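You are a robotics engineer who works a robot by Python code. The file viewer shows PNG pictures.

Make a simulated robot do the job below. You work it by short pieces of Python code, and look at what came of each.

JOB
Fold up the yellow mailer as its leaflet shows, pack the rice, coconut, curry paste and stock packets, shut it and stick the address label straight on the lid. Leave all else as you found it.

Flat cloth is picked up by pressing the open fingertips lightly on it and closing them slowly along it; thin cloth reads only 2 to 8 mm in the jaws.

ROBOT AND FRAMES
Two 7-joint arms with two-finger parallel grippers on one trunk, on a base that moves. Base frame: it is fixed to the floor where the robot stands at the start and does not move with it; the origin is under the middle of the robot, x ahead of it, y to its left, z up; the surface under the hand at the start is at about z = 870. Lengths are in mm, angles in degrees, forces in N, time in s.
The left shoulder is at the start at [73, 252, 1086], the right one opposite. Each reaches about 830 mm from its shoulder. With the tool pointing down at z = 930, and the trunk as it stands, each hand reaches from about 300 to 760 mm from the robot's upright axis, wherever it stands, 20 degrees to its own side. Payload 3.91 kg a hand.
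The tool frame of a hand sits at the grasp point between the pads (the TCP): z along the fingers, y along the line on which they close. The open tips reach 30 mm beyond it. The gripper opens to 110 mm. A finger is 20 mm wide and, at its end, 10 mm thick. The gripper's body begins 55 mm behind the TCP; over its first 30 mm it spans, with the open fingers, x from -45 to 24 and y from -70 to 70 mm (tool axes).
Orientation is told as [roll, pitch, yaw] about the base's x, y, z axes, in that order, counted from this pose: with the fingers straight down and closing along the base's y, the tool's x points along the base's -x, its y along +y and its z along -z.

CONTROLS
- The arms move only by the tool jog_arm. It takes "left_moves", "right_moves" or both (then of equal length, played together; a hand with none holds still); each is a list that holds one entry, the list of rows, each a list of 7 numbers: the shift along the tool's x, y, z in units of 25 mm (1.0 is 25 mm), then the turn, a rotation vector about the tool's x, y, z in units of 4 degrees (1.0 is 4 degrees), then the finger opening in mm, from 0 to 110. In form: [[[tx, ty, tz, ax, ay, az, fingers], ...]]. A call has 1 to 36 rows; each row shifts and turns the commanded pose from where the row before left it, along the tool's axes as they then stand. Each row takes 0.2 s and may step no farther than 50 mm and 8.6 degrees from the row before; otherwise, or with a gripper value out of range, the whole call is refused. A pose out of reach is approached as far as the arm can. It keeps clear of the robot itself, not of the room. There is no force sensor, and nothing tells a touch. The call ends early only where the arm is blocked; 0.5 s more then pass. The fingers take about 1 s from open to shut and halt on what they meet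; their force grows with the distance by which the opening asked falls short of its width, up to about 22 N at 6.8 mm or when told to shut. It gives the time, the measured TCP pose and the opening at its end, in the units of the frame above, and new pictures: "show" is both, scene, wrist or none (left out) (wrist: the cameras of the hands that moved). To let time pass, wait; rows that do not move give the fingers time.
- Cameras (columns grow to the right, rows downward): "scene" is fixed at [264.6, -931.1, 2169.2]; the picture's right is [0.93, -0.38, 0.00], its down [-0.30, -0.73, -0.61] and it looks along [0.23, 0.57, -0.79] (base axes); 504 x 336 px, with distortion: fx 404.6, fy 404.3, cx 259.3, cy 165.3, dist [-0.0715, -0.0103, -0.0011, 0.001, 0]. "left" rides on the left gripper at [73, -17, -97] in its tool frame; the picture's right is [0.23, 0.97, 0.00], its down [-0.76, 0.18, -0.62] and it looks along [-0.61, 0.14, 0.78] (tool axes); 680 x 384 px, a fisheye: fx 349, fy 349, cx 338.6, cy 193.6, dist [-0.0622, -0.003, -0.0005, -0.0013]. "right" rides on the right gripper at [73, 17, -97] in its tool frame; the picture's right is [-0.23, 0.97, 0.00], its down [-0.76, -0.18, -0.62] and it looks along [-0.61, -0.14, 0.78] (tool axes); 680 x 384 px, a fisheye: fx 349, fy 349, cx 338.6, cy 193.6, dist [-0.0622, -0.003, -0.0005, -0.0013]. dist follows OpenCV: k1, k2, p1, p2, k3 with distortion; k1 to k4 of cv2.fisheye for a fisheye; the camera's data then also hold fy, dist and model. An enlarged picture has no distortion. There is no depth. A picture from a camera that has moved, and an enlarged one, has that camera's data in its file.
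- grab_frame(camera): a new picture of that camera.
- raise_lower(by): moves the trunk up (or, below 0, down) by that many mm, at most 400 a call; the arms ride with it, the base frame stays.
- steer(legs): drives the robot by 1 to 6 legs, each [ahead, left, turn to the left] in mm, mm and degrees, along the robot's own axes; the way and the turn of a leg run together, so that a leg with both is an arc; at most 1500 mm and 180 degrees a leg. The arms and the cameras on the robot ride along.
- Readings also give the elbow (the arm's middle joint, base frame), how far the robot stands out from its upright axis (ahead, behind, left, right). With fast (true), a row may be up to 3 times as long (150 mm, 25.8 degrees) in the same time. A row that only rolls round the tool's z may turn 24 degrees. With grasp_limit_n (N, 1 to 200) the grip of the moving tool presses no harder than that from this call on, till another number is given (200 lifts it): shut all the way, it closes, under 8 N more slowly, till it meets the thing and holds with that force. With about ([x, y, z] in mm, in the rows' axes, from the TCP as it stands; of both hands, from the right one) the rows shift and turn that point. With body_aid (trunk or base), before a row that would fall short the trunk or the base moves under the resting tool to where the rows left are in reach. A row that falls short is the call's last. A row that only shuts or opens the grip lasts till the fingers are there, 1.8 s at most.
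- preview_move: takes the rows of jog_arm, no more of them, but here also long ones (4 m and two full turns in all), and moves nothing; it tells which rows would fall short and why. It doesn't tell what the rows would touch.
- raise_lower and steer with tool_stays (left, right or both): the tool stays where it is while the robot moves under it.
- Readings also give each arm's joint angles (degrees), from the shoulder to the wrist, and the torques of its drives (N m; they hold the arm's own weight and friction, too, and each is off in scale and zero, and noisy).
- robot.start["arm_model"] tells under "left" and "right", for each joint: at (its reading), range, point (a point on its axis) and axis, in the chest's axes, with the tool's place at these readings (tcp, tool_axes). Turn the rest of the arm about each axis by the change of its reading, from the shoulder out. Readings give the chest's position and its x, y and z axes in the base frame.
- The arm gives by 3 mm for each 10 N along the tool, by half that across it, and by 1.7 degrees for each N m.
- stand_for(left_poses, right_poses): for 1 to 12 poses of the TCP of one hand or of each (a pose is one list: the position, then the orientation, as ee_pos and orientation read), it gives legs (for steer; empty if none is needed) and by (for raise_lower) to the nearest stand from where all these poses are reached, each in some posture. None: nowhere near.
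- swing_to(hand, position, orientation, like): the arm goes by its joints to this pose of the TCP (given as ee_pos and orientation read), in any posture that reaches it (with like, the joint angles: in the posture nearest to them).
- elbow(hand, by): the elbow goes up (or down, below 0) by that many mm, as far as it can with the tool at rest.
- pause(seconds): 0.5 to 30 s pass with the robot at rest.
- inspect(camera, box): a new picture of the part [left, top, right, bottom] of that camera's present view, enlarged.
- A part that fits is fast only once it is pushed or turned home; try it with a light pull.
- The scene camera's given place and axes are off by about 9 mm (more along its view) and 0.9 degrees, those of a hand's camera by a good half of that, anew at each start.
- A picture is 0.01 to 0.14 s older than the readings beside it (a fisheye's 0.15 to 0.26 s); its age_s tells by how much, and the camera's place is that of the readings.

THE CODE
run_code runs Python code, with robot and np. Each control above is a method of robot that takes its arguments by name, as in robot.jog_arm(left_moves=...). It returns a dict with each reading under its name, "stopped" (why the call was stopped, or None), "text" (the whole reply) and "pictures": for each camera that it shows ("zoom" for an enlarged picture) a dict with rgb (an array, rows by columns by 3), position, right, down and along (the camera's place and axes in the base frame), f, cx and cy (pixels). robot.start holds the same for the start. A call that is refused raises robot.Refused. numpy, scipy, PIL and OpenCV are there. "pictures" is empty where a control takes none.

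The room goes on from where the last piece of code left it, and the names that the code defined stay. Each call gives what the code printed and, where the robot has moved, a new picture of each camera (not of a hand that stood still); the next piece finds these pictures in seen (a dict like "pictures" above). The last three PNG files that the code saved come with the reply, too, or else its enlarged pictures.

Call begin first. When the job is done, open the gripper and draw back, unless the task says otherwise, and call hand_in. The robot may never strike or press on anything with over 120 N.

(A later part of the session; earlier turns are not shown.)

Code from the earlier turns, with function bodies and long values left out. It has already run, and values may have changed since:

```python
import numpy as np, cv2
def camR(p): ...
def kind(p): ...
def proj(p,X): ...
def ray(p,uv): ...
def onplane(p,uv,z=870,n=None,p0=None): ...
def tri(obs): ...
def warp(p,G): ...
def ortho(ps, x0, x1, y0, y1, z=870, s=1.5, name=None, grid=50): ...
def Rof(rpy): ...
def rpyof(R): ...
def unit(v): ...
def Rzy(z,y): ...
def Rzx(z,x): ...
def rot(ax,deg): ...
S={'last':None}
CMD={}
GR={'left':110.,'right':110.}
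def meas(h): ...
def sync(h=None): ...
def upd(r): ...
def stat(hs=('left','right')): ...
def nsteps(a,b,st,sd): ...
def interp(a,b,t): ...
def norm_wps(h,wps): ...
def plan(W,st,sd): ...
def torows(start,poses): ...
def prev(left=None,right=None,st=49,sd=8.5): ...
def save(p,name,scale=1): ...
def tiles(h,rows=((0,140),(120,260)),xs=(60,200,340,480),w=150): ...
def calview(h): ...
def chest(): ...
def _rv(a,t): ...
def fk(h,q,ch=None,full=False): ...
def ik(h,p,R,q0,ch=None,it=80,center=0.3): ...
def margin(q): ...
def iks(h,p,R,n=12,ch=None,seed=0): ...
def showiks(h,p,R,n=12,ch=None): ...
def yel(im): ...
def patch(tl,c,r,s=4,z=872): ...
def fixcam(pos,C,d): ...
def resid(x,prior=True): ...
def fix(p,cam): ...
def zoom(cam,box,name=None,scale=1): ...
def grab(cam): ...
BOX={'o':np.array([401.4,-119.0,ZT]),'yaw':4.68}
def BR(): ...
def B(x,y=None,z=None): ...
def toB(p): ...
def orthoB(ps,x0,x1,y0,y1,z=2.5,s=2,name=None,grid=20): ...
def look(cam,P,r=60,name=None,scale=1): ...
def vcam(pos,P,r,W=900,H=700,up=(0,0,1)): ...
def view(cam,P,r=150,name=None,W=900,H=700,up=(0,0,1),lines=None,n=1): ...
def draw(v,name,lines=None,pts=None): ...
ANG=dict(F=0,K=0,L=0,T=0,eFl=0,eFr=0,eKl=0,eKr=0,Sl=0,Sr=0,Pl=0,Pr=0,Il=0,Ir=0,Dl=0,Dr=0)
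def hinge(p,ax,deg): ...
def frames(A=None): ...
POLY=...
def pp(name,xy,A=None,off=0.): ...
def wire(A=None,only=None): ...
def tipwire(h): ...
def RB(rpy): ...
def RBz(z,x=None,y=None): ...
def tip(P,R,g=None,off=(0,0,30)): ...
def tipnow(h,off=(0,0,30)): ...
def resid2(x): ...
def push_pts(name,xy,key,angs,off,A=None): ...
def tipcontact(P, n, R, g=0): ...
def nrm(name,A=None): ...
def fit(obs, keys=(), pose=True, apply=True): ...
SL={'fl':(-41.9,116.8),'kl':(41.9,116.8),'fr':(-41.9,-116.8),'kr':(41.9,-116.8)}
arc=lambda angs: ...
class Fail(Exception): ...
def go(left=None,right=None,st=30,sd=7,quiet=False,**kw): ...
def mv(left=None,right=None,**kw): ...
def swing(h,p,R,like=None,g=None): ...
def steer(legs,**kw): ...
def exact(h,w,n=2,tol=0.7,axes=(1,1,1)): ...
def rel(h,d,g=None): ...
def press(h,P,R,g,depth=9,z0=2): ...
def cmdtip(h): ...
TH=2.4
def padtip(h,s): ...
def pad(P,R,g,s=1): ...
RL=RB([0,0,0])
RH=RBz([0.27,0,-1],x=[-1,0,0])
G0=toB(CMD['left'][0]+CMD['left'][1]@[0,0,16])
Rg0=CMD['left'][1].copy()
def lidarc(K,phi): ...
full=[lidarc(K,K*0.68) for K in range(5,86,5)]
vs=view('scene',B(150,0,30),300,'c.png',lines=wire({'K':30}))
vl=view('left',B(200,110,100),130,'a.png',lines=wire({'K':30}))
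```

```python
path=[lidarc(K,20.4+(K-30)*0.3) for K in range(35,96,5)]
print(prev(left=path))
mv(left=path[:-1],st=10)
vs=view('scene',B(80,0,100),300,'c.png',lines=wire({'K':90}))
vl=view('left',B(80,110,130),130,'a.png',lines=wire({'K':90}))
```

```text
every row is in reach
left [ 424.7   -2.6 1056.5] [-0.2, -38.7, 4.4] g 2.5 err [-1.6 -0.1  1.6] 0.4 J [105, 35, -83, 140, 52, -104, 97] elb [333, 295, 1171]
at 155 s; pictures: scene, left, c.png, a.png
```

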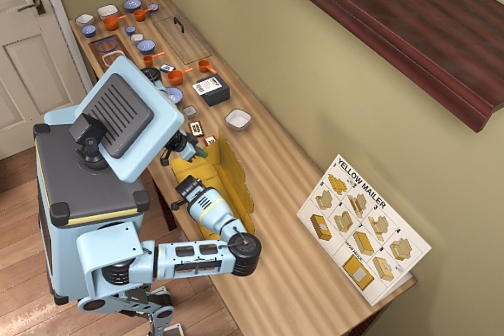

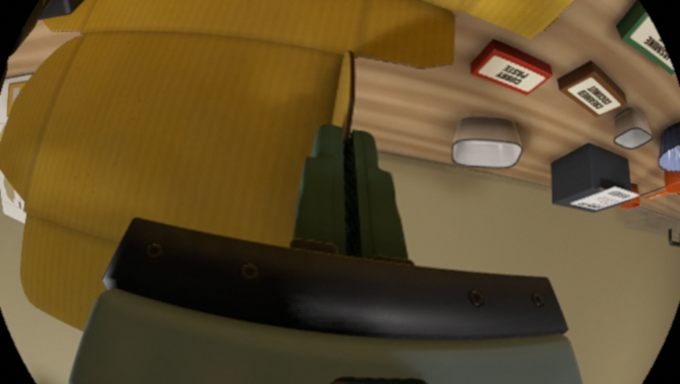

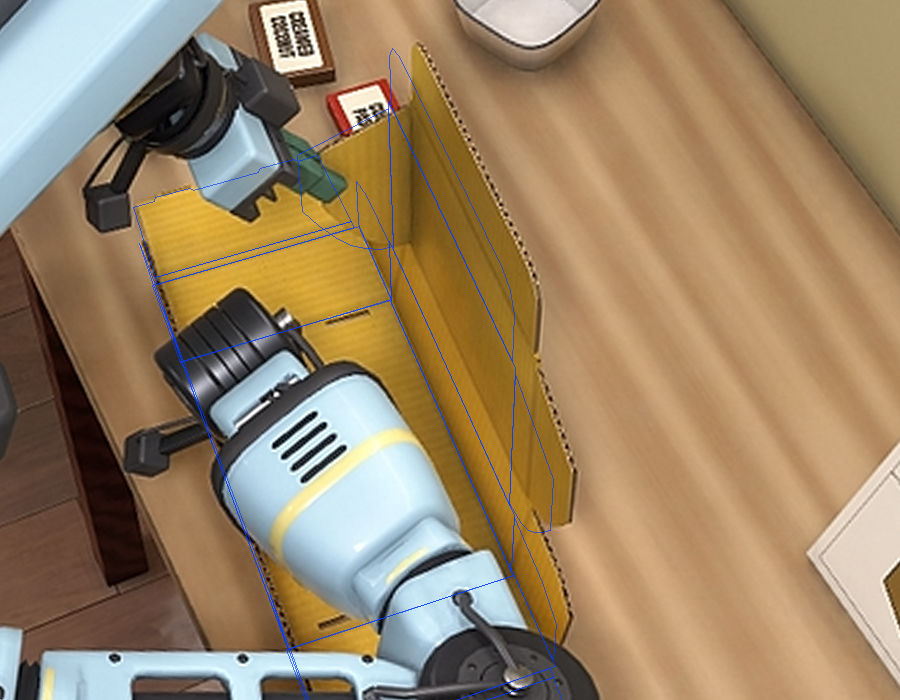

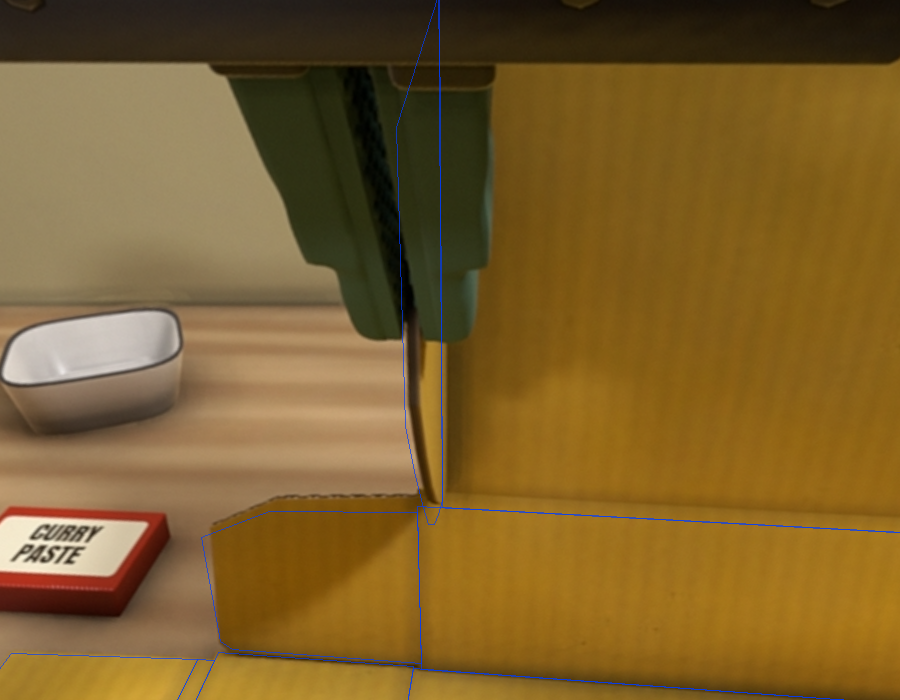

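```python
mv(left=[lidarc(K,38.4-(90-K)*0.55) for K in range(85,54,-5)],st=12)
go(left=[(None,None,40)],grasp_limit_n=200)
mv(left=[(CMD['left'][0]-CMD['left'][1]@[0,0,45],None,40)],st=15)
mv(left=[tip([80,260,190],RBz([0.1,-0.5,-0.85],x=[-0.5,1,0]),40)])
vs=view('scene',B(100,0,80),300,'c.png',lines=wire({'K':45,'Dl':55}))
vl=view('left',B(140,110,80),200,'a.png',lines=wire({'K':45,'Dl':55}))
```

```text
left [ 534.6    5.8 1057.6] [0.1, -19.6, 4.2] g 3.1 err [-2.7  0.4  2.9] 0.5 J [106, 31, -78, 107, 71, -95, 72] elb [341, 277, 1179]
left [ 536.4    6.8 1055.6] [0.3, -19.2, 4.2] g 39.8 err [-0.9  1.4  0.9] 0.4 J [106, 31, -78, 107, 71, -96, 72] elb [346, 277, 1179]
left [ 522.9    6.  1098.2] [0.3, -19.2, 4.2] g 39.8 err [0.3 1.6 1. ] 0.4 J [110, 31, -75, 108, 76, -99, 73] elb [342, 279, 1201]
left [ 467.7  166.2 1085.6] [-10.5, -29.5, -54.3] g 39.8 err [-3.1  2.5 -0.8] 0.3 J [94, 67, -61, 109, 108, -81, -20] elb [188, 414, 1166]
at 164 s; pictures: scene, left, c.png, a.png
```

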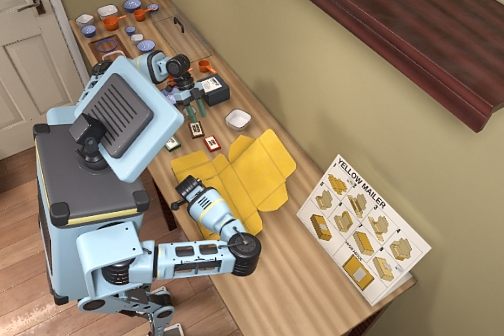

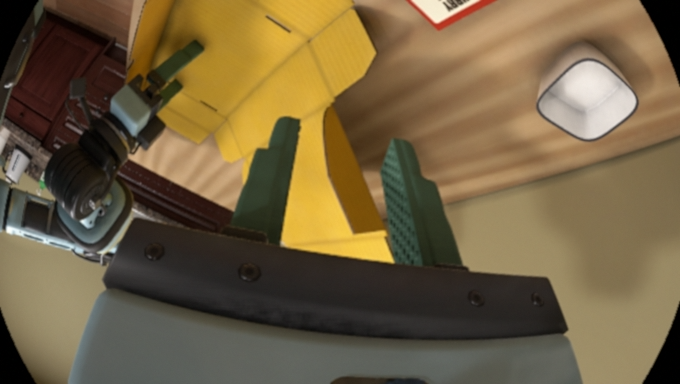

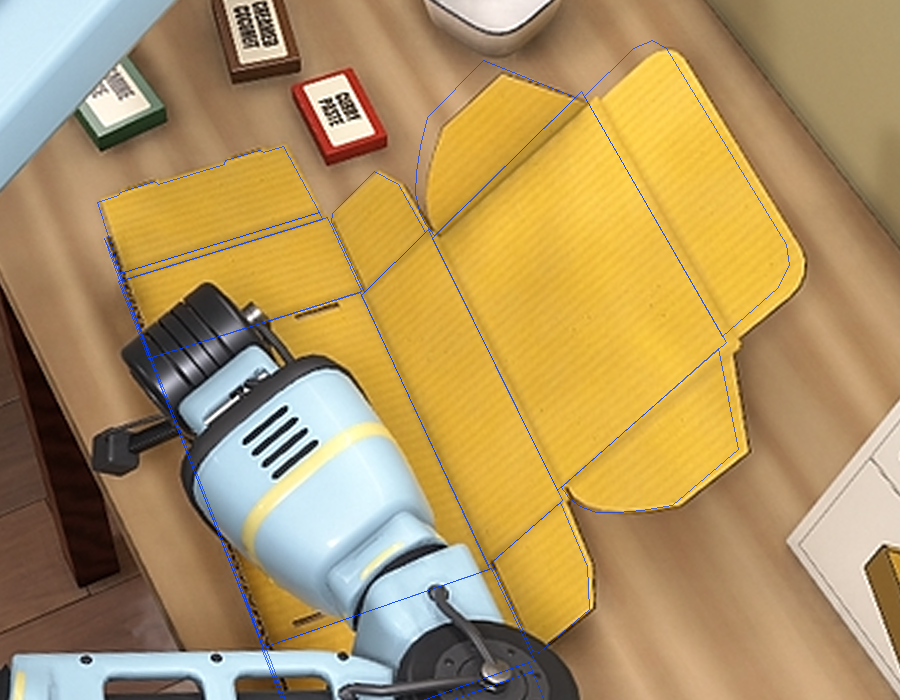

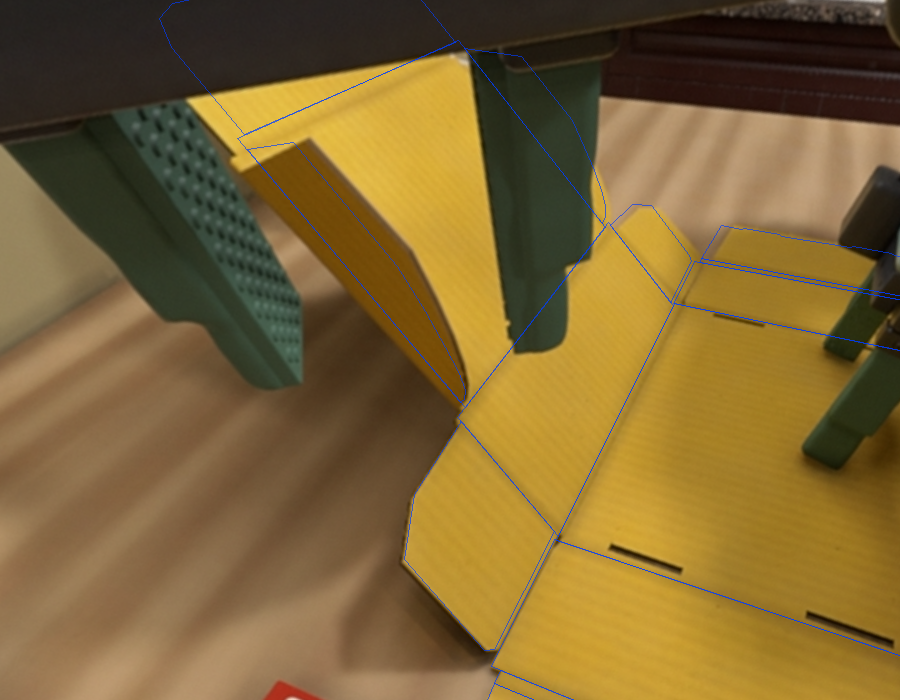

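```python
lib6 = r'''
from matplotlib.path import Path as _P
'''
lib6 = r'''
def _samp(poly,d=5):
    P=np.array(poly,np.float32); out=[]
    for a,b in zip(P,np.roll(P,-1,0)):
        n=max(1,int(np.linalg.norm(b-a)/(d*0.6))); out+=[a+(b-a)*i/n for i in range(n)]
    for x in np.arange(P[:,0].min()+d/2,P[:,0].max(),d):
        for y in np.arange(P[:,1].min()+d/2,P[:,1].max(),d):
            if cv2.pointPolygonTest(P,(float(x),float(y)),False)>0: out.append((x,y))
    return np.array(out,float)
SAMP={k:_samp(POLY[k]) for k in POLY}
OBST={}
def cyl(c,r,h):
    return np.array([(c[0]+rr*np.cos(a),c[1]+rr*np.sin(a),870.7+z) for a in np.arange(0,6.28,0.15) for rr,z in ((r,h),(r,h/2),(r,0),(r/2,h))])
def cloud(A=None,skip=()):
    T=frames(A); out={}
    for k in POLY:
        if k in skip: continue
        M=T[k]; out[k]=B(np.c_[SAMP[k],np.full(len(SAMP[k]),TH/2)]@M[:3,:3].T+M[:3,3])
    out.update({k:v for k,v in OBST.items() if k not in skip}); return out
def parts(h,g):
    s=1 if h=='right' else -1; a=g/2
    return {'tip+':((-10,a,0),(10,a+10,30)),'tip-':((-10,-a-10,0),(10,-a,30)),'fin+':((-11.5,a,-55),(11.5,a+14,0)),'fin-':((-11.5,-a-14,-55),(11.5,-a,0)),
      'body':((-24,-max(66,a+15),-118),(24,max(66,a+15),-55)),'block':((-45,-21,-108),(-24,21,-58)),'wrist':((-42,-42,-150),(42,42,-118)),'motor':((-48,-48,-238),(48,48,-150)),'cam':((58,s*17-20,-130),(100,s*17+20,-86)),'brk':((24,s*10-18,-145),(75,s*10+18,-112))}
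def clear(h,w,A=None,skip=(),C=None,top=3):
    p,R,g=w; g=GR[h] if g is None else g; C=C or cloud(A,skip); res=[]
    Q={k:(P-p)@R for k,P in C.items()}
    for nm,(lo,hi) in parts(h,g).items():
        lo=np.array(lo,float); hi=np.array(hi,float); c=(lo+hi)/2; e=(hi-lo)/2
        res.append((float((p+R@c)[2]-np.abs(R[2])@e-BOX['o'][2]),nm,'table'))
        for k,q in Q.items():
            d=np.abs(q-c)-e; sd=np.linalg.norm(np.maximum(d,0),axis=1)+np.minimum(d.max(1),0)
            res.append((float(sd.min())-(TH/2 if k in POLY else 0),nm,k))
    res.sort()
    t=[r for r in res if r[1].startswith('tip')][:2]; o=[r for r in res if not r[1].startswith('tip')][:top]
    return [(round(a,1),b,c) for a,b,c in t+o]
def simq(h,wps,q=None):
    q=np.array(S['last'][h+'_joint angles'] if q is None else q,float); out=[]
    for w in wps:
        q,e=ik(h,w[0],w[1],q,it=30); out.append((q,e))
    return out
'''
open('lib6.py','w').write(lib6); exec(lib6)
ANG.update(K=44,L=-2,Dl=65)
OBST.update(cup=cyl((655,252),58,62),curry=cyl((517,176),45,22),coco=cyl((478,280),50,30),rice=cyl((352,252),56,30))
def Lof(K): return min(6,104-K)
def pushK(K,R,d=20,y=98):
    A={'K':K,'L':Lof(K)}; return tipcontact(pp('L',(152.5+d,y),A,-TH/2)[0],nrm('L',A),R),A
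for nm,b,xx in [('a',(0.45,0.8,0.4),(0,0,1)),('b',(0.45,0.75,0.5),(-1,0,1)),('c',(0.45,0.75,0.5),(1,0,-0.3)),('d',(0.45,0.75,0.5),(-1,0,0)),('e',(0.45,0.75,0.5),(1,0,0))]:
    R=RBz(-np.array(b),x=xx); print(nm)
    for K in (44,70,100,128):
        w,A=pushK(K,R); print(' ',K,clear('left',w,A))
    w,A=pushK(44,R); showiks('left',w[0],w[1],n=8)
```

```text
a
  44 [(0.5, 'tip+', 'L'), (1.6, 'tip+', 'Dl'), (7.7, 'fin+', 'L'), (7.7, 'fin+', 'Dl'), (9.1, 'fin-', 'Dl')]
  70 [(1.2, 'tip+', 'L'), (5.6, 'tip+', 'Dl'), (12.0, 'fin+', 'Dl'), (12.0, 'fin+', 'L'), (18.5, 'fin-', 'Dl')]
  100 [(0.0, 'tip+', 'L'), (6.2, 'tip+', 'Dl'), (14.5, 'fin+', 'Dl'), (14.5, 'fin+', 'L'), (24.4, 'fin+', 'K')]
  128 [(0.0, 'tip+', 'L'), (6.2, 'tip+', 'Dl'), (14.5, 'fin+', 'Dl'), (14.5, 'fin+', 'L'), (24.4, 'fin+', 'K')]
   [  91   21  -82   39  -38   95 -107] m 20 elb [ 353.  218. 1093.] wr [ 649.  174. 1016.]
   [  84   18  -59   39  122 -100   78] m 15 elb [ 346.  208. 1066.] wr [ 649.  174. 1016.]
   [ 109   13 -144   39 -163  -91   54] m 1 elb [ 378.  191. 1162.] wr [ 649.  174. 1016.]
   [ 105  -13  130   39  -81 -115   39] m 0 elb [ 386.   81. 1149.] wr [ 649.  174. 1016.]
b
  44 [(-0.2, 'tip+', 'L'), (0.1, 'tip+', 'Dl'), (-0.6, 'body', 'Dl'), (-0.0, 'fin-', 'L'), (-0.0, 'fin-', 'Dl')]
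  70 [(1.0, 'tip+', 'L'), (4.1, 'tip-', 'L'), (10.8, 'fin+', 'L'), (10.8, 'fin+', 'Dl'), (12.0, 'fin-', 'Dl')]
  100 [(1.7, 'tip+', 'L'), (6.6, 'tip-', 'L'), (16.6, 'fin+', 'L'), (16.6, 'fin+', 'Dl'), (22.2, 'fin-', 'Dl')]
  128 [(1.7, 'tip+', 'L'), (6.6, 'tip-', 'L'), (16.6, 'fin+', 'L'), (16.6, 'fin+', 'Dl'), (22.2, 'fin-', 'Dl')]
   [  90   22  -73   45  -50   94 -138] m 21 elb [ 351.  224. 1091.] wr [ 648.  160. 1042.]
   [ 86  20 -63  45 121 -97  44] m 18 elb [ 347.  219. 1077.] wr [ 648.  160. 1042.]
   [ 110  -16  131   45  -87 -112   -2] m 3 elb [ 387.   62. 1173.] wr [ 648.  160. 1042.]
c
  44 [(0.1, 'tip+', 'L'), (0.4, 'tip+', 'Dl'), (2.7, 'body', 'Dl'), (4.0, 'fin+', 'Dl'), (4.1, 'fin+', 'L')]
  70 [(-0.1, 'tip-', 'L'), (0.3, 'tip+', 'L'), (8.5, 'fin+', 'Dl'), (8.5, 'fin+', 'L'), (10.1, 'fin-', 'L')]
  100 [(1.5, 'tip-', 'L'), (4.3, 'tip+', 'L'), (17.3, 'fin-', 'L'), (17.3, 'fin-', 'Dl'), (19.5, 'fin+', 'Dl')]
  128 [(1.5, 'tip-', 'L'), (4.3, 'tip+', 'L'), (17.3, 'fin-', 'L'), (17.3, 'fin-', 'Dl'), (19.5, 'fin+', 'Dl')]
   [ 96  23 -94  46 -33  89  13] m 26 elb [ 355.  233. 1118.] wr [ 645.  167. 1035.]
   [  82   19  -54   46  113 -101 -157] m 14 elb [ 341.  216. 1060.] wr [ 645.  167. 1035.]
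   [109 -15 132  46  92 112 -25] m 3 elb [ 387.   65. 1171.] wr [ 645.  167. 1035.]
   [ 109  -15  131   46  -88 -112  155] m 3 elb [ 387.   64. 1170.] wr [ 645.  167. 1035.]
d
  44 [(0.2, 'tip-', 'L'), (0.5, 'tip-', 'Dl'), (3.4, 'body', 'Dl'), (3.9, 'fin-', 'L'), (4.0, 'fin-', 'Dl')]
  70 [(0.6, 'tip-', 'L'), (2.3, 'tip+', 'L'), (8.9, 'fin-', 'Dl'), (8.9, 'fin-', 'L'), (16.3, 'fin+', 'Dl')]
  100 [(1.0, 'tip+', 'L'), (2.5, 'tip-', 'L'), (17.3, 'fin+', 'Dl'), (17.3, 'fin+', 'L'), (17.5, 'fin-', 'Dl')]
  128 [(1.0, 'tip+', 'L'), (2.5, 'tip-', 'L'), (17.3, 'fin+', 'Dl'), (17.3, 'fin+', 'L'), (17.5, 'fin-', 'Dl')]
   [ 85  20 -63  45 120 -98   7] m 17 elb [ 346.  219. 1074.] wr [ 647.  165. 1036.]
   [ 107   19 -125   45   -6   86  168] m 4 elb [ 370.  215. 1162.] wr [ 647.  165. 1036.]
   [109 -15 131  45  93 112 141] m 3 elb [ 387.   66. 1169.] wr [ 647.  165. 1036.]
   [ 109  -15  130   45  -87 -112  -39] m 3 elb [ 387.   65. 1168.] wr [ 647.  165. 1036.]
   [  82   19  -53   45  -68  101 -172] m 0 elb [ 343.  212. 1062.] wr [ 647.  165. 1036.]
e
  44 [(0.2, 'tip+', 'L'), (0.5, 'tip+', 'Dl'), (3.4, 'body', 'Dl'), (3.9, 'fin+', 'L'), (4.0, 'fin+', 'Dl')]
  70 [(0.6, 'tip+', 'L'), (2.3, 'tip-', 'L'), (8.9, 'fin+', 'Dl'), (8.9, 'fin+', 'L'), (16.3, 'fin-', 'Dl')]
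  100 [(1.0, 'tip-', 'L'), (2.5, 'tip+', 'L'), (17.3, 'fin-', 'Dl'), (17.3, 'fin-', 'L'), (17.5, 'fin+', 'Dl')]
  128 [(1.0, 'tip-', 'L'), (2.5, 'tip+', 'L'), (17.3, 'fin-', 'Dl'), (17.3, 'fin-', 'L'), (17.5, 'fin+', 'Dl')]
   [ 97  23 -94  45 -33  90  -1] m 25 elb [ 357.  229. 1119.] wr [ 647.  165. 1036.]
   [109 -15 131  45  93 112 -39] m 3 elb [ 387.   66. 1169.] wr [ 647.  165. 1036.]
   [ 109  -15  131   45  -87 -112  141] m 3 elb [ 387.   65. 1168.] wr [ 647.  165. 1036.]
at 164 s; pictures: none, as the robot has not moved
```

```python
def chk(h,wps,A=None,skip=(),st=15):
    P=plan({h:wps},st,6)[h]; C=cloud(A,skip); best={}
    for i,w in enumerate(P):
        for d,a,b in clear(h,w,C=C,top=4):
            k=(a,b)
            if k not in best or d<best[k][0]: best[k]=(d,a,b,i)
    print('chk',h,len(P),sorted(best.values())[:6]); return min(v[0] for v in best.values())
RK=RBz(-np.array((0.45,0.8,0.4)),x=(0,0,1))
w0,_=pushK(44,RK); t0=toB(w0[0]+RK@[0,0,30]); print(t0)
path=[tip([110,220,170],RK,0),tip([160,190,70],RK,0),tip(t0+[12,40,-8],RK,0),tip(t0+[8,0,-9],RK,0)]
c=chk('left',path); print(prev(left=path))
if c>2: mv(left=path,st=20)
vl=view('left',B(140,110,60),130,'a.png',lines=wire()+tipwire('left'))
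```

```text
[156.46  96.58  57.29]
chk left 38 [(9.3, 'tip+', 'Dl', 37), (9.3, 'tip+', 'L', 37), (11.7, 'fin+', 'Dl', 37), (11.7, 'fin+', 'L', 37), (14.5, 'fin-', 'Dl', 37), (14.5, 'fin-', 'L', 37)]
every row is in reach
left [583.8  18.4 932.2] [0.4, 66.4, 65.1] g 0.0 err [1.3 1.7 1.2] 0.2 J [91, 17, -81, 32, 141, -98, 71] elb [361, 200, 1089]
at 171 s; pictures: scene, left, a.png
```

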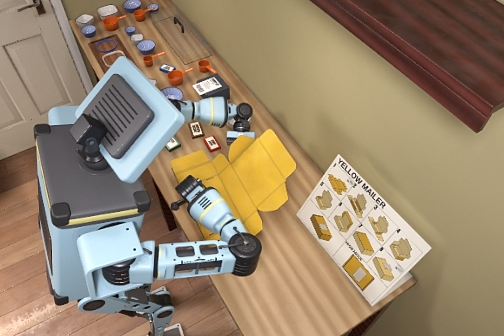

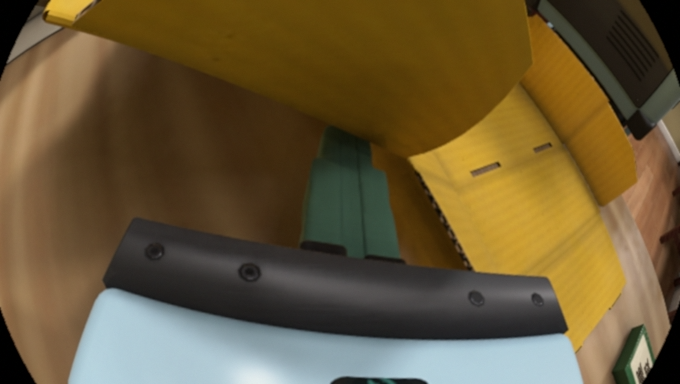

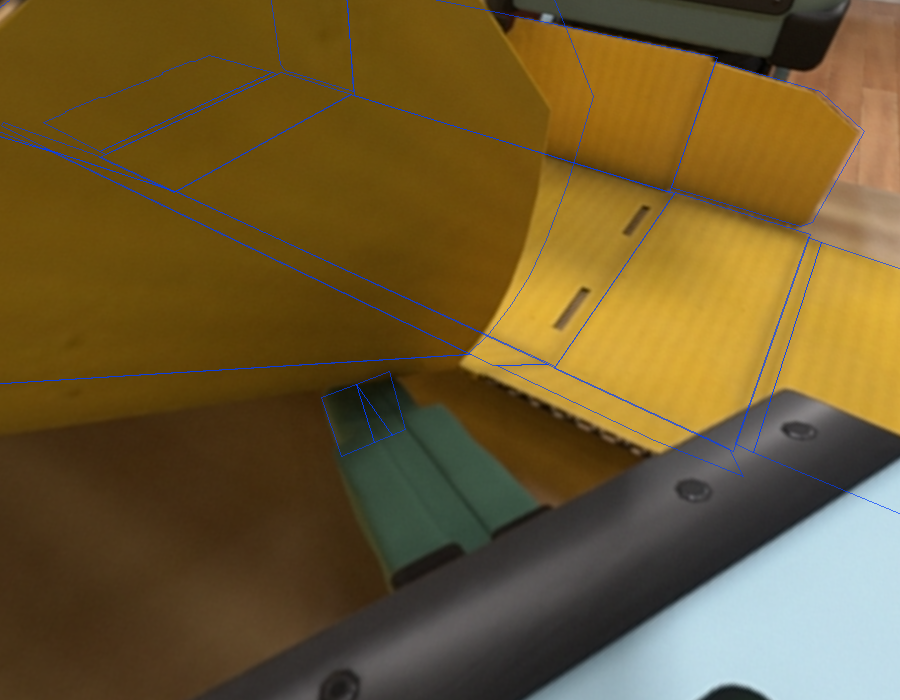

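```python
arcK=lambda Ks:[pushK(K,RK,d=15,y=93)[0] for K in Ks]
print(prev(left=arcK(range(45,131,5))))
mv(left=arcK(range(45,106,5)),st=10)
A=dict(K=105,L=Lof(105))
vl=view('left',B(50,100,80),130,'a.png',lines=wire(A)+tipwire('left'))
vs=view('scene',B(50,0,110),280,'c.png',lines=wire(A))
```

```text
every row is in reach
left [486.4   0.9 972.6] [-0.1, 66.4, 64.9] g 0.0 err [1.1 0.5 1.1] 0.3 J [88, 40, -80, 81, 141, -77, 88] elb [296, 314, 1092]
at 174 s; pictures: scene, left, a.png, c.png
```

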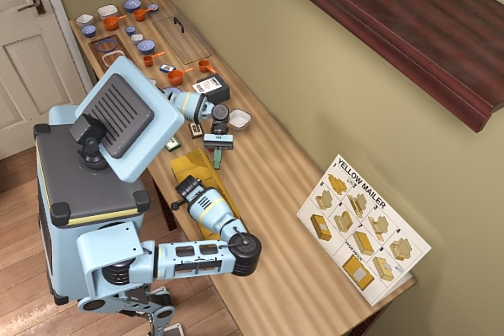

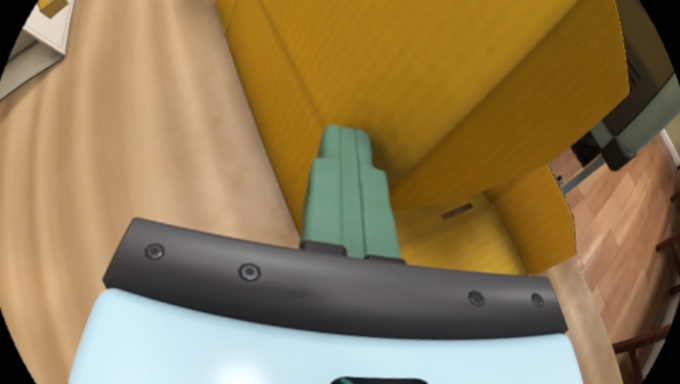

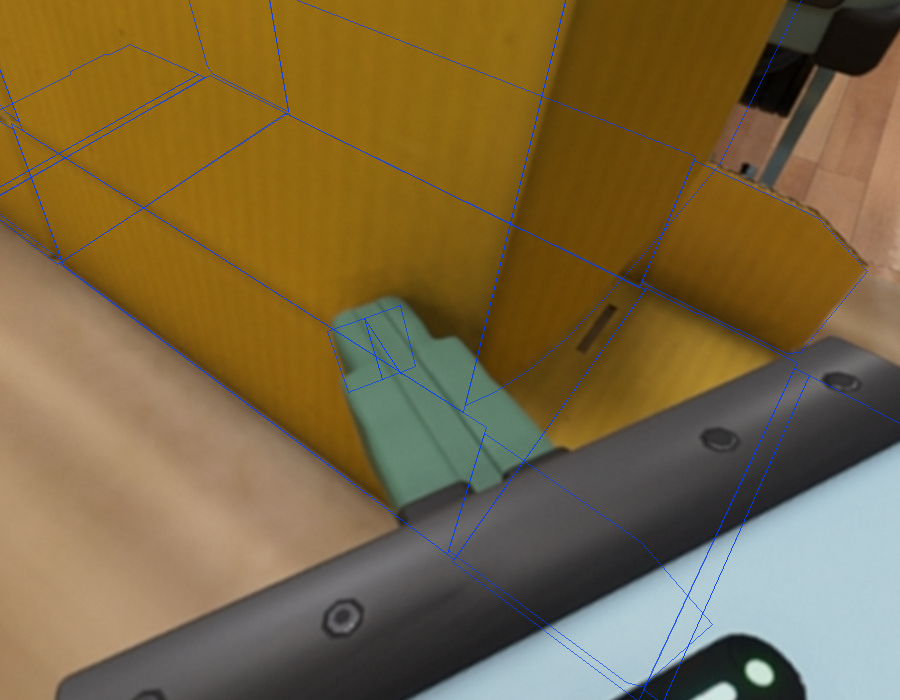

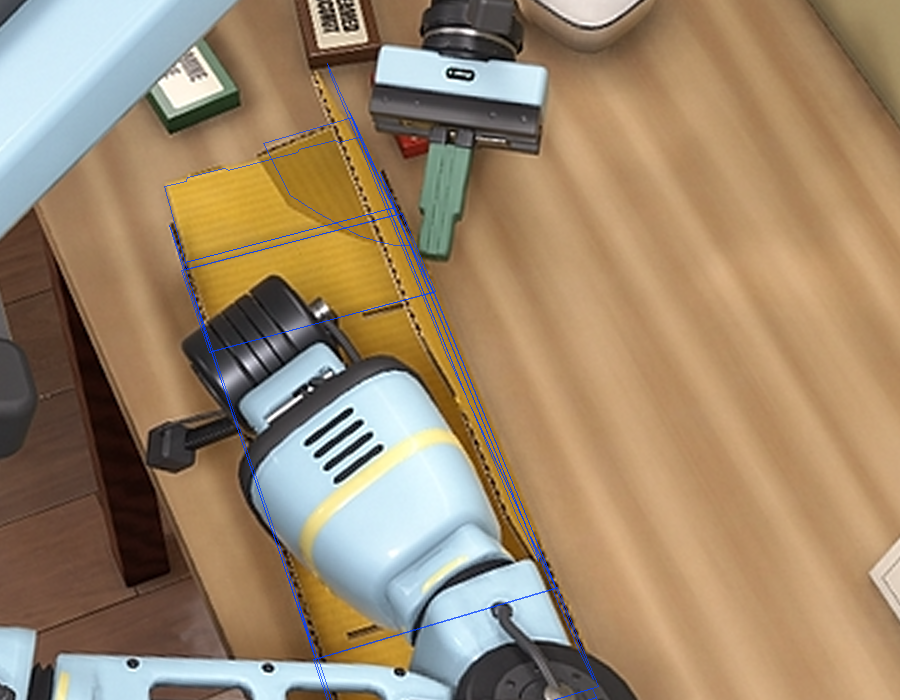

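```python
mv(left=arcK([110,115,120,124]),st=6)
upd(robot.pause(seconds=3))
A=dict(K=124,L=Lof(124))
vs=view('scene',B(50,0,110),280,'a.png',lines=wire(A))
mv(left=arcK([118,112,106,100,94,88,82,76]),st=8)
A=dict(K=90,L=0)
vl=view('left',B(70,100,70),150,'b.png',lines=wire(A))
vs=view('scene',B(50,0,110),280,'c.png',lines=wire(A))
```

```text
left [465.8   0.3 965.1] [-0.8, 66.8, 64.7] g 0.0 err [2.3 1.5 3.6] 0.9 J [86, 42, -80, 86, 140, -74, 88] elb [285, 330, 1089]
left [529.8   8.1 962.6] [0.4, 66.6, 65.1] g 0.0 err [0.2 0.2 2.3] 0.2 J [89, 32, -80, 65, 142, -84, 83] elb [322, 280, 1092]
at 181 s; pictures: scene, left, a.png, b.png, c.png
```

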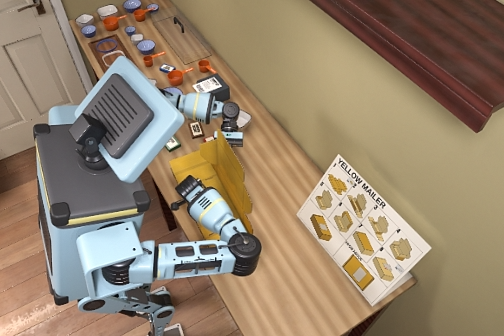

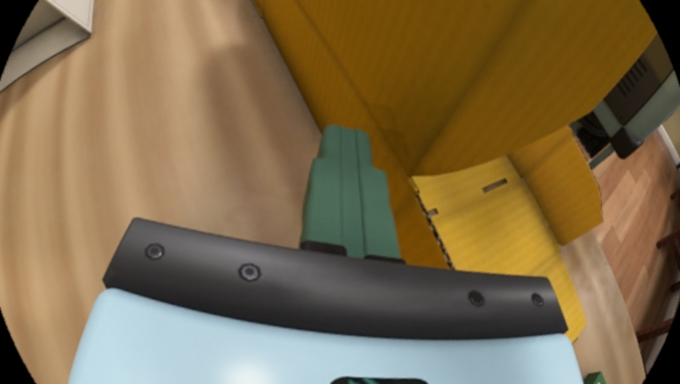

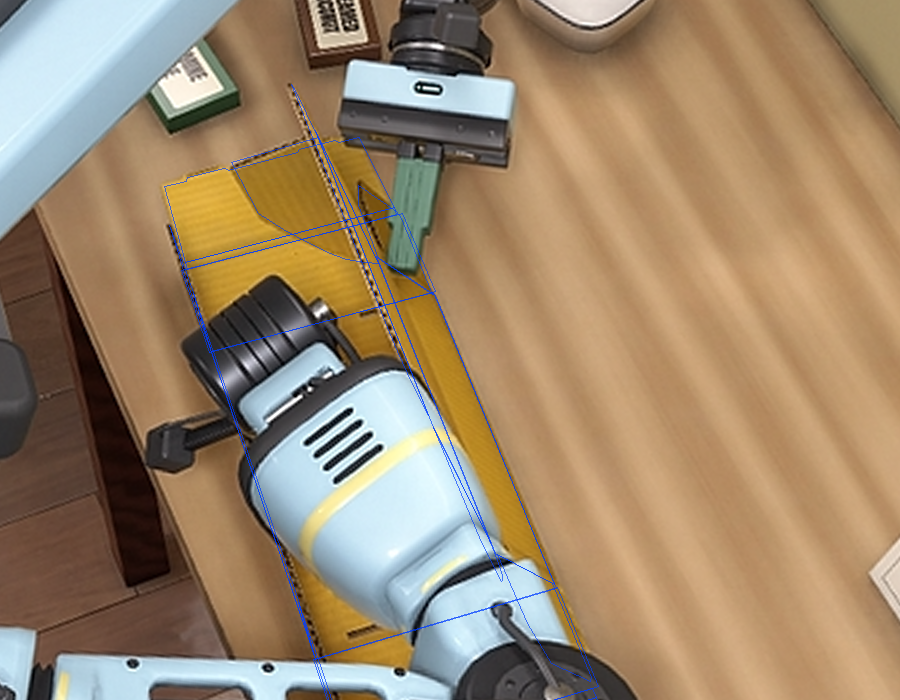

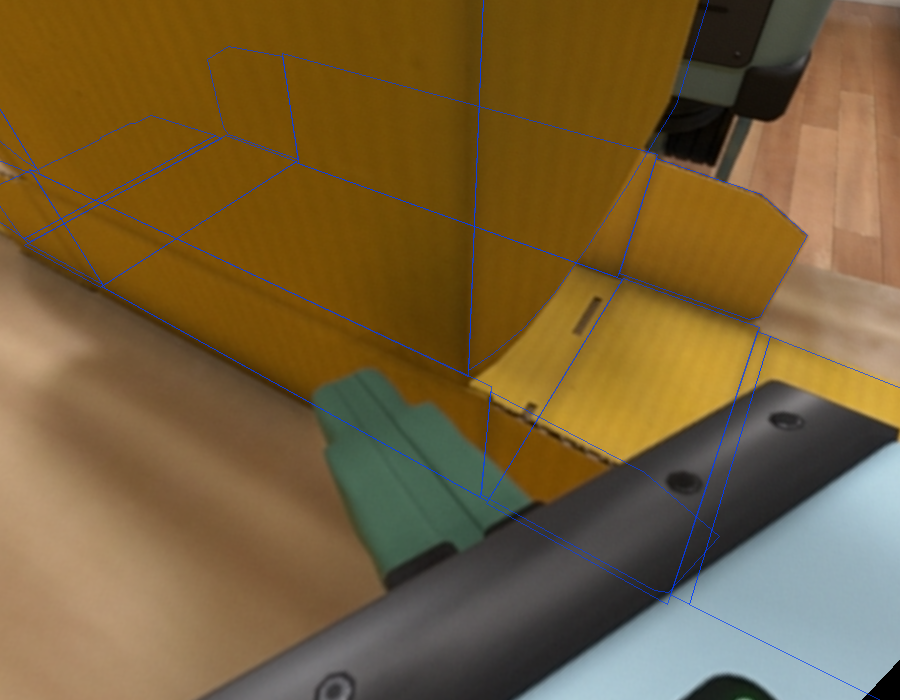

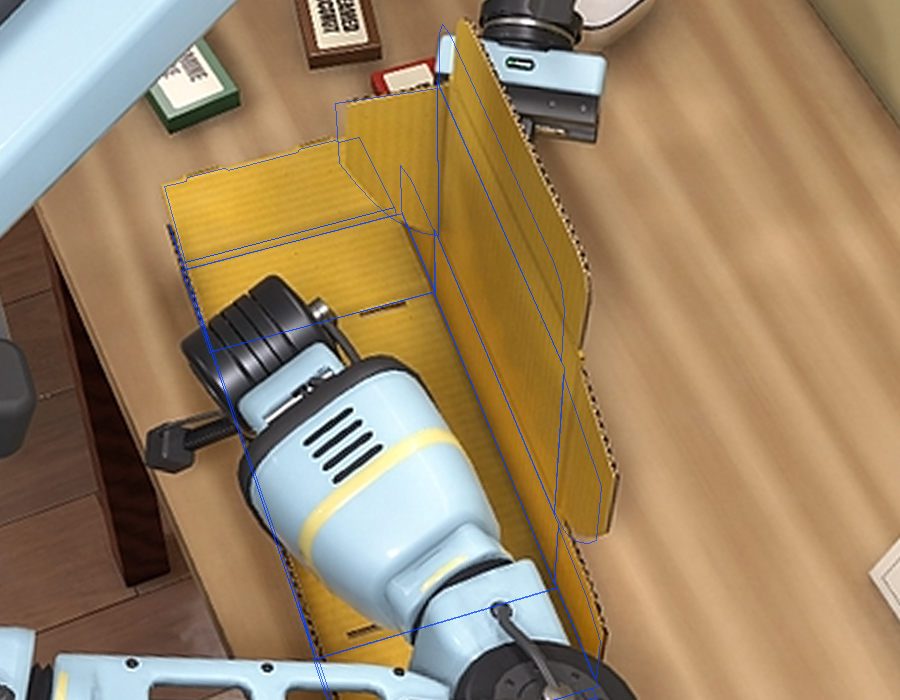

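```python
mv(left=arcK([85,92,99,106,113,120,124,127]),st=10)
upd(robot.pause(seconds=3))
mv(left=arcK([120,112,104,96,88,80]),st=8)
path=[rel('left',[10,50,20]),tip([110,230,170],RK,0)]
ANG.update(K=90,L=-2)
if chk('left',path)>3: mv(left=path,st=20)
mv(left=[tip([30,230,220],RBz([0.1,-0.5,-0.85],x=[-0.5,1,0]),60)])
vl=view('left',B(30,100,110),220,'b.png',lines=wire())
vs=view('scene',B(50,0,110),280,'c.png',lines=wire())
```

```text
left [461.3   1.  960.7] [-0.6, 66.7, 64.9] g 0.0 err [0.9 2.4 1.4] 0.8 J [86, 43, -81, 87, 141, -73, 88] elb [282, 329, 1089]
left [523.9   9.5 962.3] [0.2, 66.4, 64.9] g 0.0 err [0.3 2.1 0.5] 0.1 J [89, 34, -79, 68, 141, -84, 84] elb [317, 288, 1090]
chk left 12 [(15.6, 'tip+', 'L', 0), (17.0, 'tip+', 'Dl', 0), (30.5, 'fin+', 'Dl', 0), (30.5, 'fin+', 'L', 0), (33.7, 'fin+', 'eKl', 0), (33.8, 'tip+', 'eKl', 3)]
left [ 515.8  144.2 1050.6] [0.2, 66.4, 64.9] g 0.0 err [-2.9 -1.7 -2.1] 0.1 J [97, 46, -77, 65, 146, -100, 84] elb [284, 344, 1139]
left [ 421.2  130.3 1117.2] [-9.6, -29.6, -54.4] g 60.2 err [-1.9  0.1  0.8] 0.7 J [95, 68, -56, 121, 109, -82, -8] elb [180, 417, 1174]
at 197 s; pictures: scene, left, b.png, c.png
```

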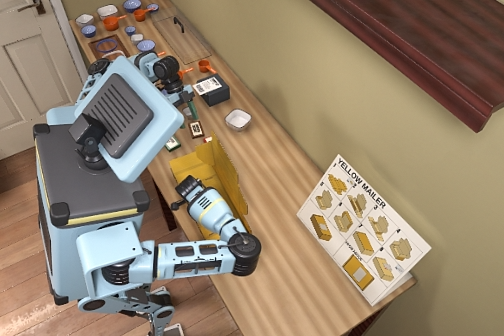

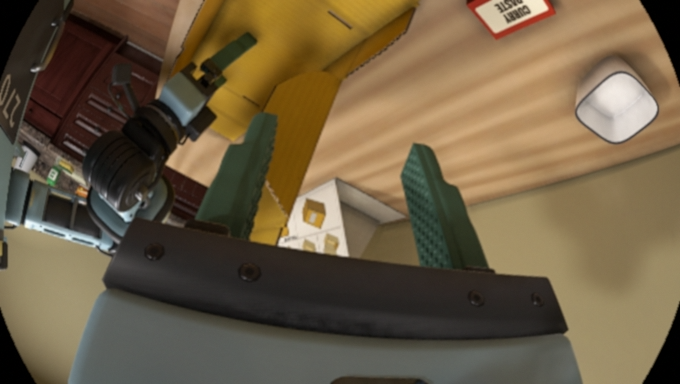

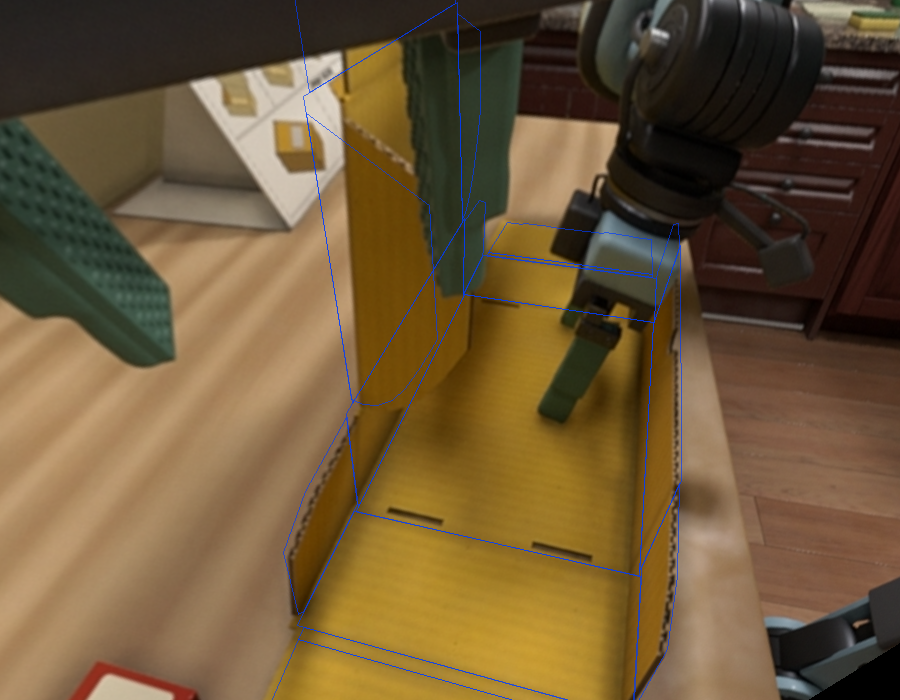

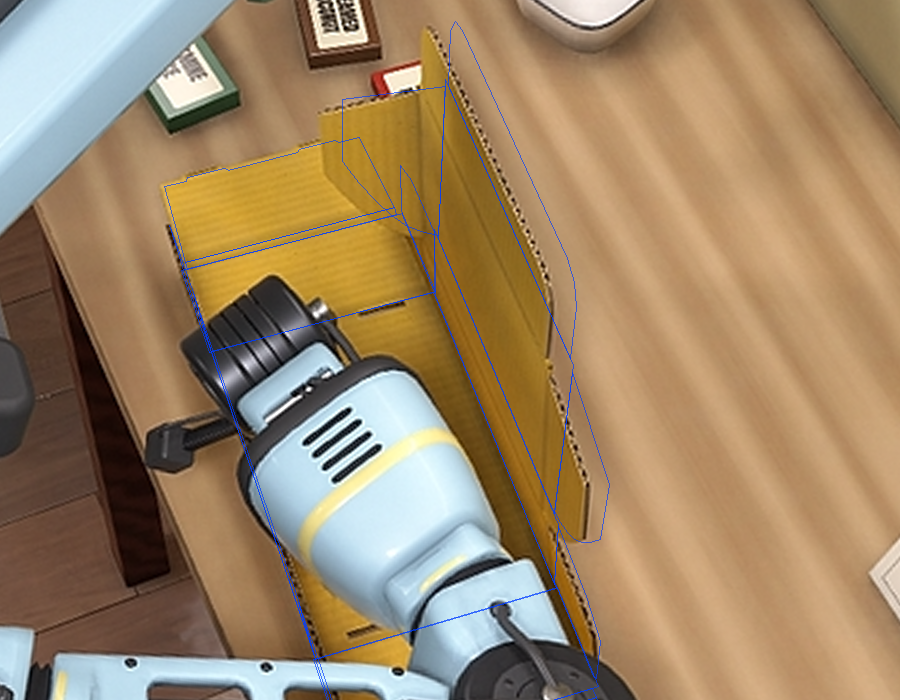

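```python
fit([(vl,(345,97),'L',(307.5,112.5)),(vl,(468,348),'Dl',(221,176)),(vl,(291,560),'eKl',(134.5,195)),(vl,(415,516),'base',SL['kl'],1),(vl,(562,552),'base',SL['fl'],1),(vl,(664,654),'eFl',(-134.5,195)),(vs,(320,113),'Dl',(279,176)),(vs,(587,487),'Dr',(279,-176)),(vs,(384,308),'base',SL['kl'],1),(vs,(164,186),'Il',(-73,274),1)],keys=['K','L','Dl','F'])
def pinchD(c,a,u=262,r=42,g=30,tilt=0,flip=1):
    # tool along the lid (down), closing across the dust flap
    s=1 if c=='l' else -1; A={'D'+c:a}; M=frames(A)['D'+c][:3,:3]
    z=M@np.array([-np.cos(np.radians(tilt)),-s*np.sin(np.radians(tilt)),0]); xx=M@np.array([0,s*flip,0.])
    R=RBz(z,x=xx); return tip(pp('D'+c,(u,s*(112.5+r)),A)[0],R,g),A
for a in (ANG['Dl'],30,0,-32):
    w,A=pinchD('l',a,g=2.5,tilt=15); print(a,clear('left',w,A,skip=['Dl']))
    showiks('left',w[0],w[1],n=6)
```

```text
pose [ 416.83 -114.02  870.7 ] 4.37 d [3.27 2.16 0.31] {'K': 96.7, 'L': -4.6, 'Dl': 69.4, 'F': 83.7} res [2.7 0.7 0.4 1.  1.4 0.7 0.7 0.6 1.3 1.3]
69.40648333667374 [(31.2, 'tip+', 'L'), (31.2, 'tip-', 'L'), (22.2, 'block', 'T'), (37.5, 'fin+', 'L'), (37.5, 'fin-', 'L')]
   [124  43 -92 129  87 -83  66] m 15 elb [ 296.  329. 1258.] wr [ 372.   30. 1263.]
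   [ 126   43  -93  129  -92   82 -114] m 15 elb [ 295.  329. 1264.] wr [ 372.   30. 1263.]
   [-38 140  68 129  93 -68  66] m 7 elb [ 277.  316. 1330.] wr [ 372.   30. 1263.]
30 [(31.2, 'tip+', 'L'), (31.2, 'tip-', 'L'), (24.7, 'block', 'T'), (37.5, 'fin+', 'L'), (37.5, 'fin-', 'L')]
   [109  49 -75 122  91 -87  13] m 22 elb [ 279.  355. 1195.] wr [ 411.   84. 1264.]
   [-35 134  63 122 105 -61  10] m 13 elb [ 253.  342. 1325.] wr [ 411.   84. 1264.]
0 [(31.2, 'tip+', 'L'), (31.2, 'tip-', 'L'), (25.4, 'block', 'T'), (37.5, 'fin+', 'L'), (37.5, 'fin-', 'L')]
   [116  48 -85 112 102 -83 -26] m 32 elb [ 282.  350. 1223.] wr [ 460.  101. 1266.]
   [127  47 -98 112 -73  75 152] m 20 elb [ 275.  349. 1262.] wr [ 460.  101. 1266.]
   [-39 136  64 112 115 -65 -32] m 11 elb [ 266.  337. 1314.] wr [ 460.  101. 1266.]
   [-31 139  54 112 -59  59 144] m 8 elb [ 260.  323. 1346.] wr [ 460.  101. 1266.]
-32 [(31.2, 'tip-', 'L'), (31.2, 'tip+', 'L'), (24.6, 'block', 'T'), (37.5, 'fin+', 'L'), (37.5, 'fin-', 'L')]
   [124  40 -96  99 -67  84 115] m 31 elb [ 306.  319. 1256.] wr [ 513.   90. 1268.]
   [120  41 -90  99 110 -87 -64] m 28 elb [ 309.  320. 1239.] wr [ 513.   90. 1268.]
   [-45 142  68  99 121 -75 -69] m 5 elb [ 298.  309. 1302.] wr [ 513.   90. 1268.]
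   [-42 143  64  99 -57  73 109] m 4 elb [ 296.  305. 1314.] wr [ 513.   90. 1268.]
at 197 s; pictures: none, as the robot has not moved
```

```python
ANG.update(K=94,L=-2)
w,A=pinchD('l',ANG['Dl'],g=45,tilt=15)
up=(w[0]-w[1]@[0,0,75],w[1],45)
path=[(CMD['left'][0]+[0,0,50],None,45),up,w]
c=chk('left',path); 
if c>4: mv(left=path,st=20)
vl=view('left',B(45,125,170),90,'b.png',lines=wire()+tipwire('left'))
vs=view('scene',B(50,100,150),130,'c.png',lines=wire()+tipwire('left'))
```

```text
chk left 17 [(21.3, 'tip+', 'Dl', 15), (21.3, 'tip-', 'Dl', 15), (22.1, 'fin+', 'Dl', 16), (22.1, 'fin-', 'Dl', 16), (22.2, 'block', 'T', 16), (41.4, 'body', 'T', 16)]
left [ 428.9   21.1 1081.7] [1.0, -17.2, -16.3] g 45.2 err [-1.   3.7  0.2] 0.5 J [110, 42, -76, 128, 82, -95, 64] elb [306, 328, 1200]
at 200 s; pictures: scene, left, b.png, c.png
```

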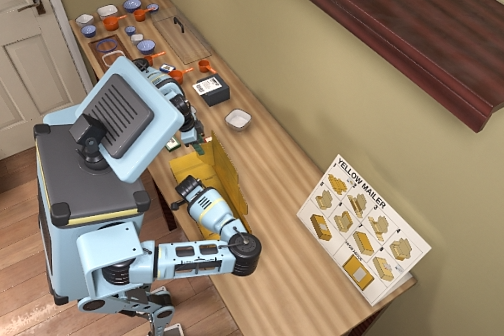

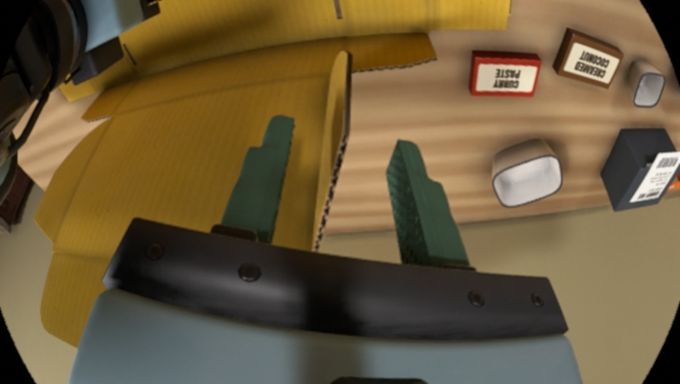

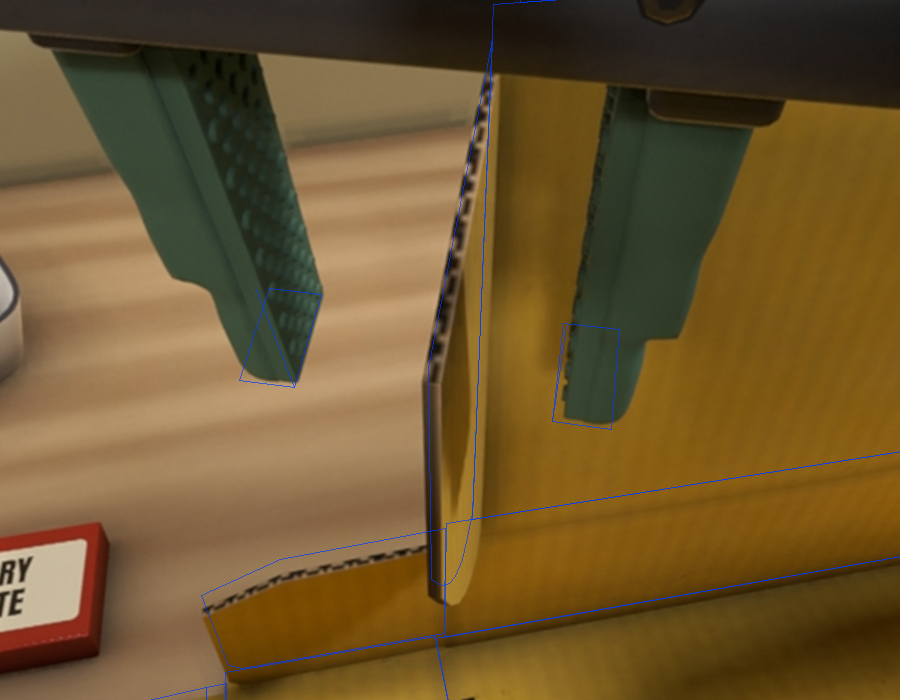

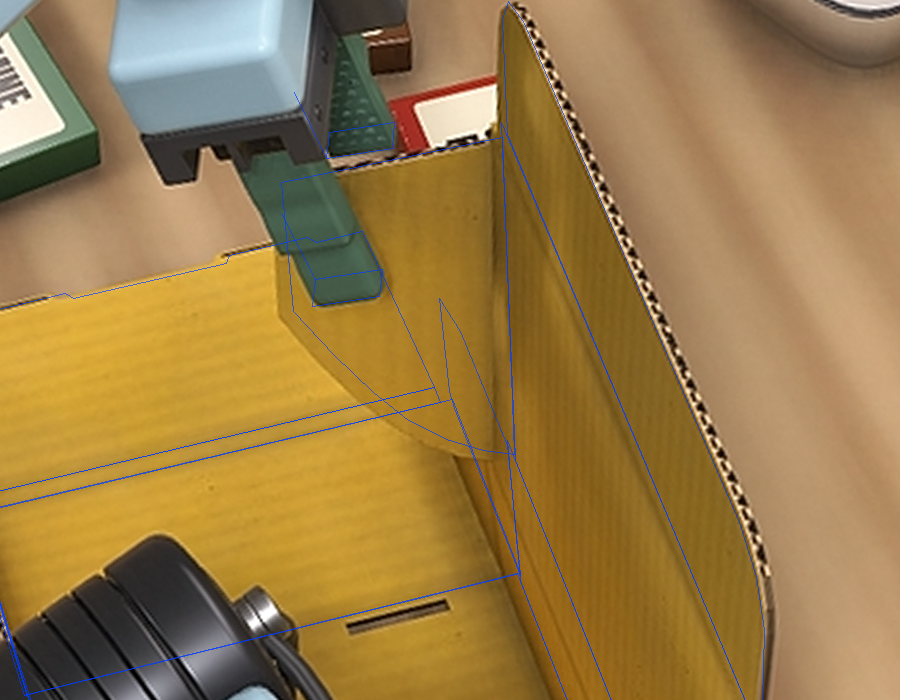

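```python
BOX['o'][:2]=[414.5,-115.5]; BOX['yaw']=4.2; ANG.update(K=95,L=-3)
w,A=pinchD('l',69,g=0,tilt=15)
go(left=[(w[0],w[1],12)],quiet=True); go(left=[(None,None,0)],grasp_limit_n=10)
mv(left=[pinchD('l',a,g=0,tilt=15)[0] for a in list(range(60,-31,-10))+[-33]],st=12)
upd(robot.pause(seconds=1.5))
vs=view('scene',B(60,100,150),150,'a.png',lines=wire({'Dl':-33}))
mv(left=[pinchD('l',a,g=0,tilt=15)[0] for a in (-20,-10,0)],st=12)
go(left=[(None,None,45)],grasp_limit_n=200)
vl=view('left',B(75,140,170),100,'b.png',lines=wire({'Dl':0}))
vs=view('scene',B(60,100,150),150,'c.png',lines=wire({'Dl':0}))
```

```text
left [ 425.8   18.8 1080.5] [0.6, -17.0, -16.9] g 2.1 err [-1.   2.7 -0.9] 0.2 J [110, 42, -75, 129, 83, -95, 64] elb [308, 328, 1197]
left [ 497.1   47.6 1084. ] [2.0, -13.9, -118.9] g 2.1 err [-1.2  2.3  0. ] 0.5 J [106, 39, -71, 99, 101, -98, -62] elb [319, 311, 1184]
left [ 470.3   52.  1082.7] [2.4, -14.9, -86.2] g 2.1 err [-0.4  0.7 -0.3] 0.4 J [106, 46, -71, 112, 97, -91, -24] elb [288, 347, 1184]
left [ 469.3   51.2 1083.5] [2.7, -15.1, -86.6] g 44.9 err [-1.4 -0.1  0.5] 0.6 J [106, 46, -71, 112, 97, -91, -24] elb [290, 346, 1184]
at 210 s; pictures: scene, left, a.png, b.png, c.png
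```

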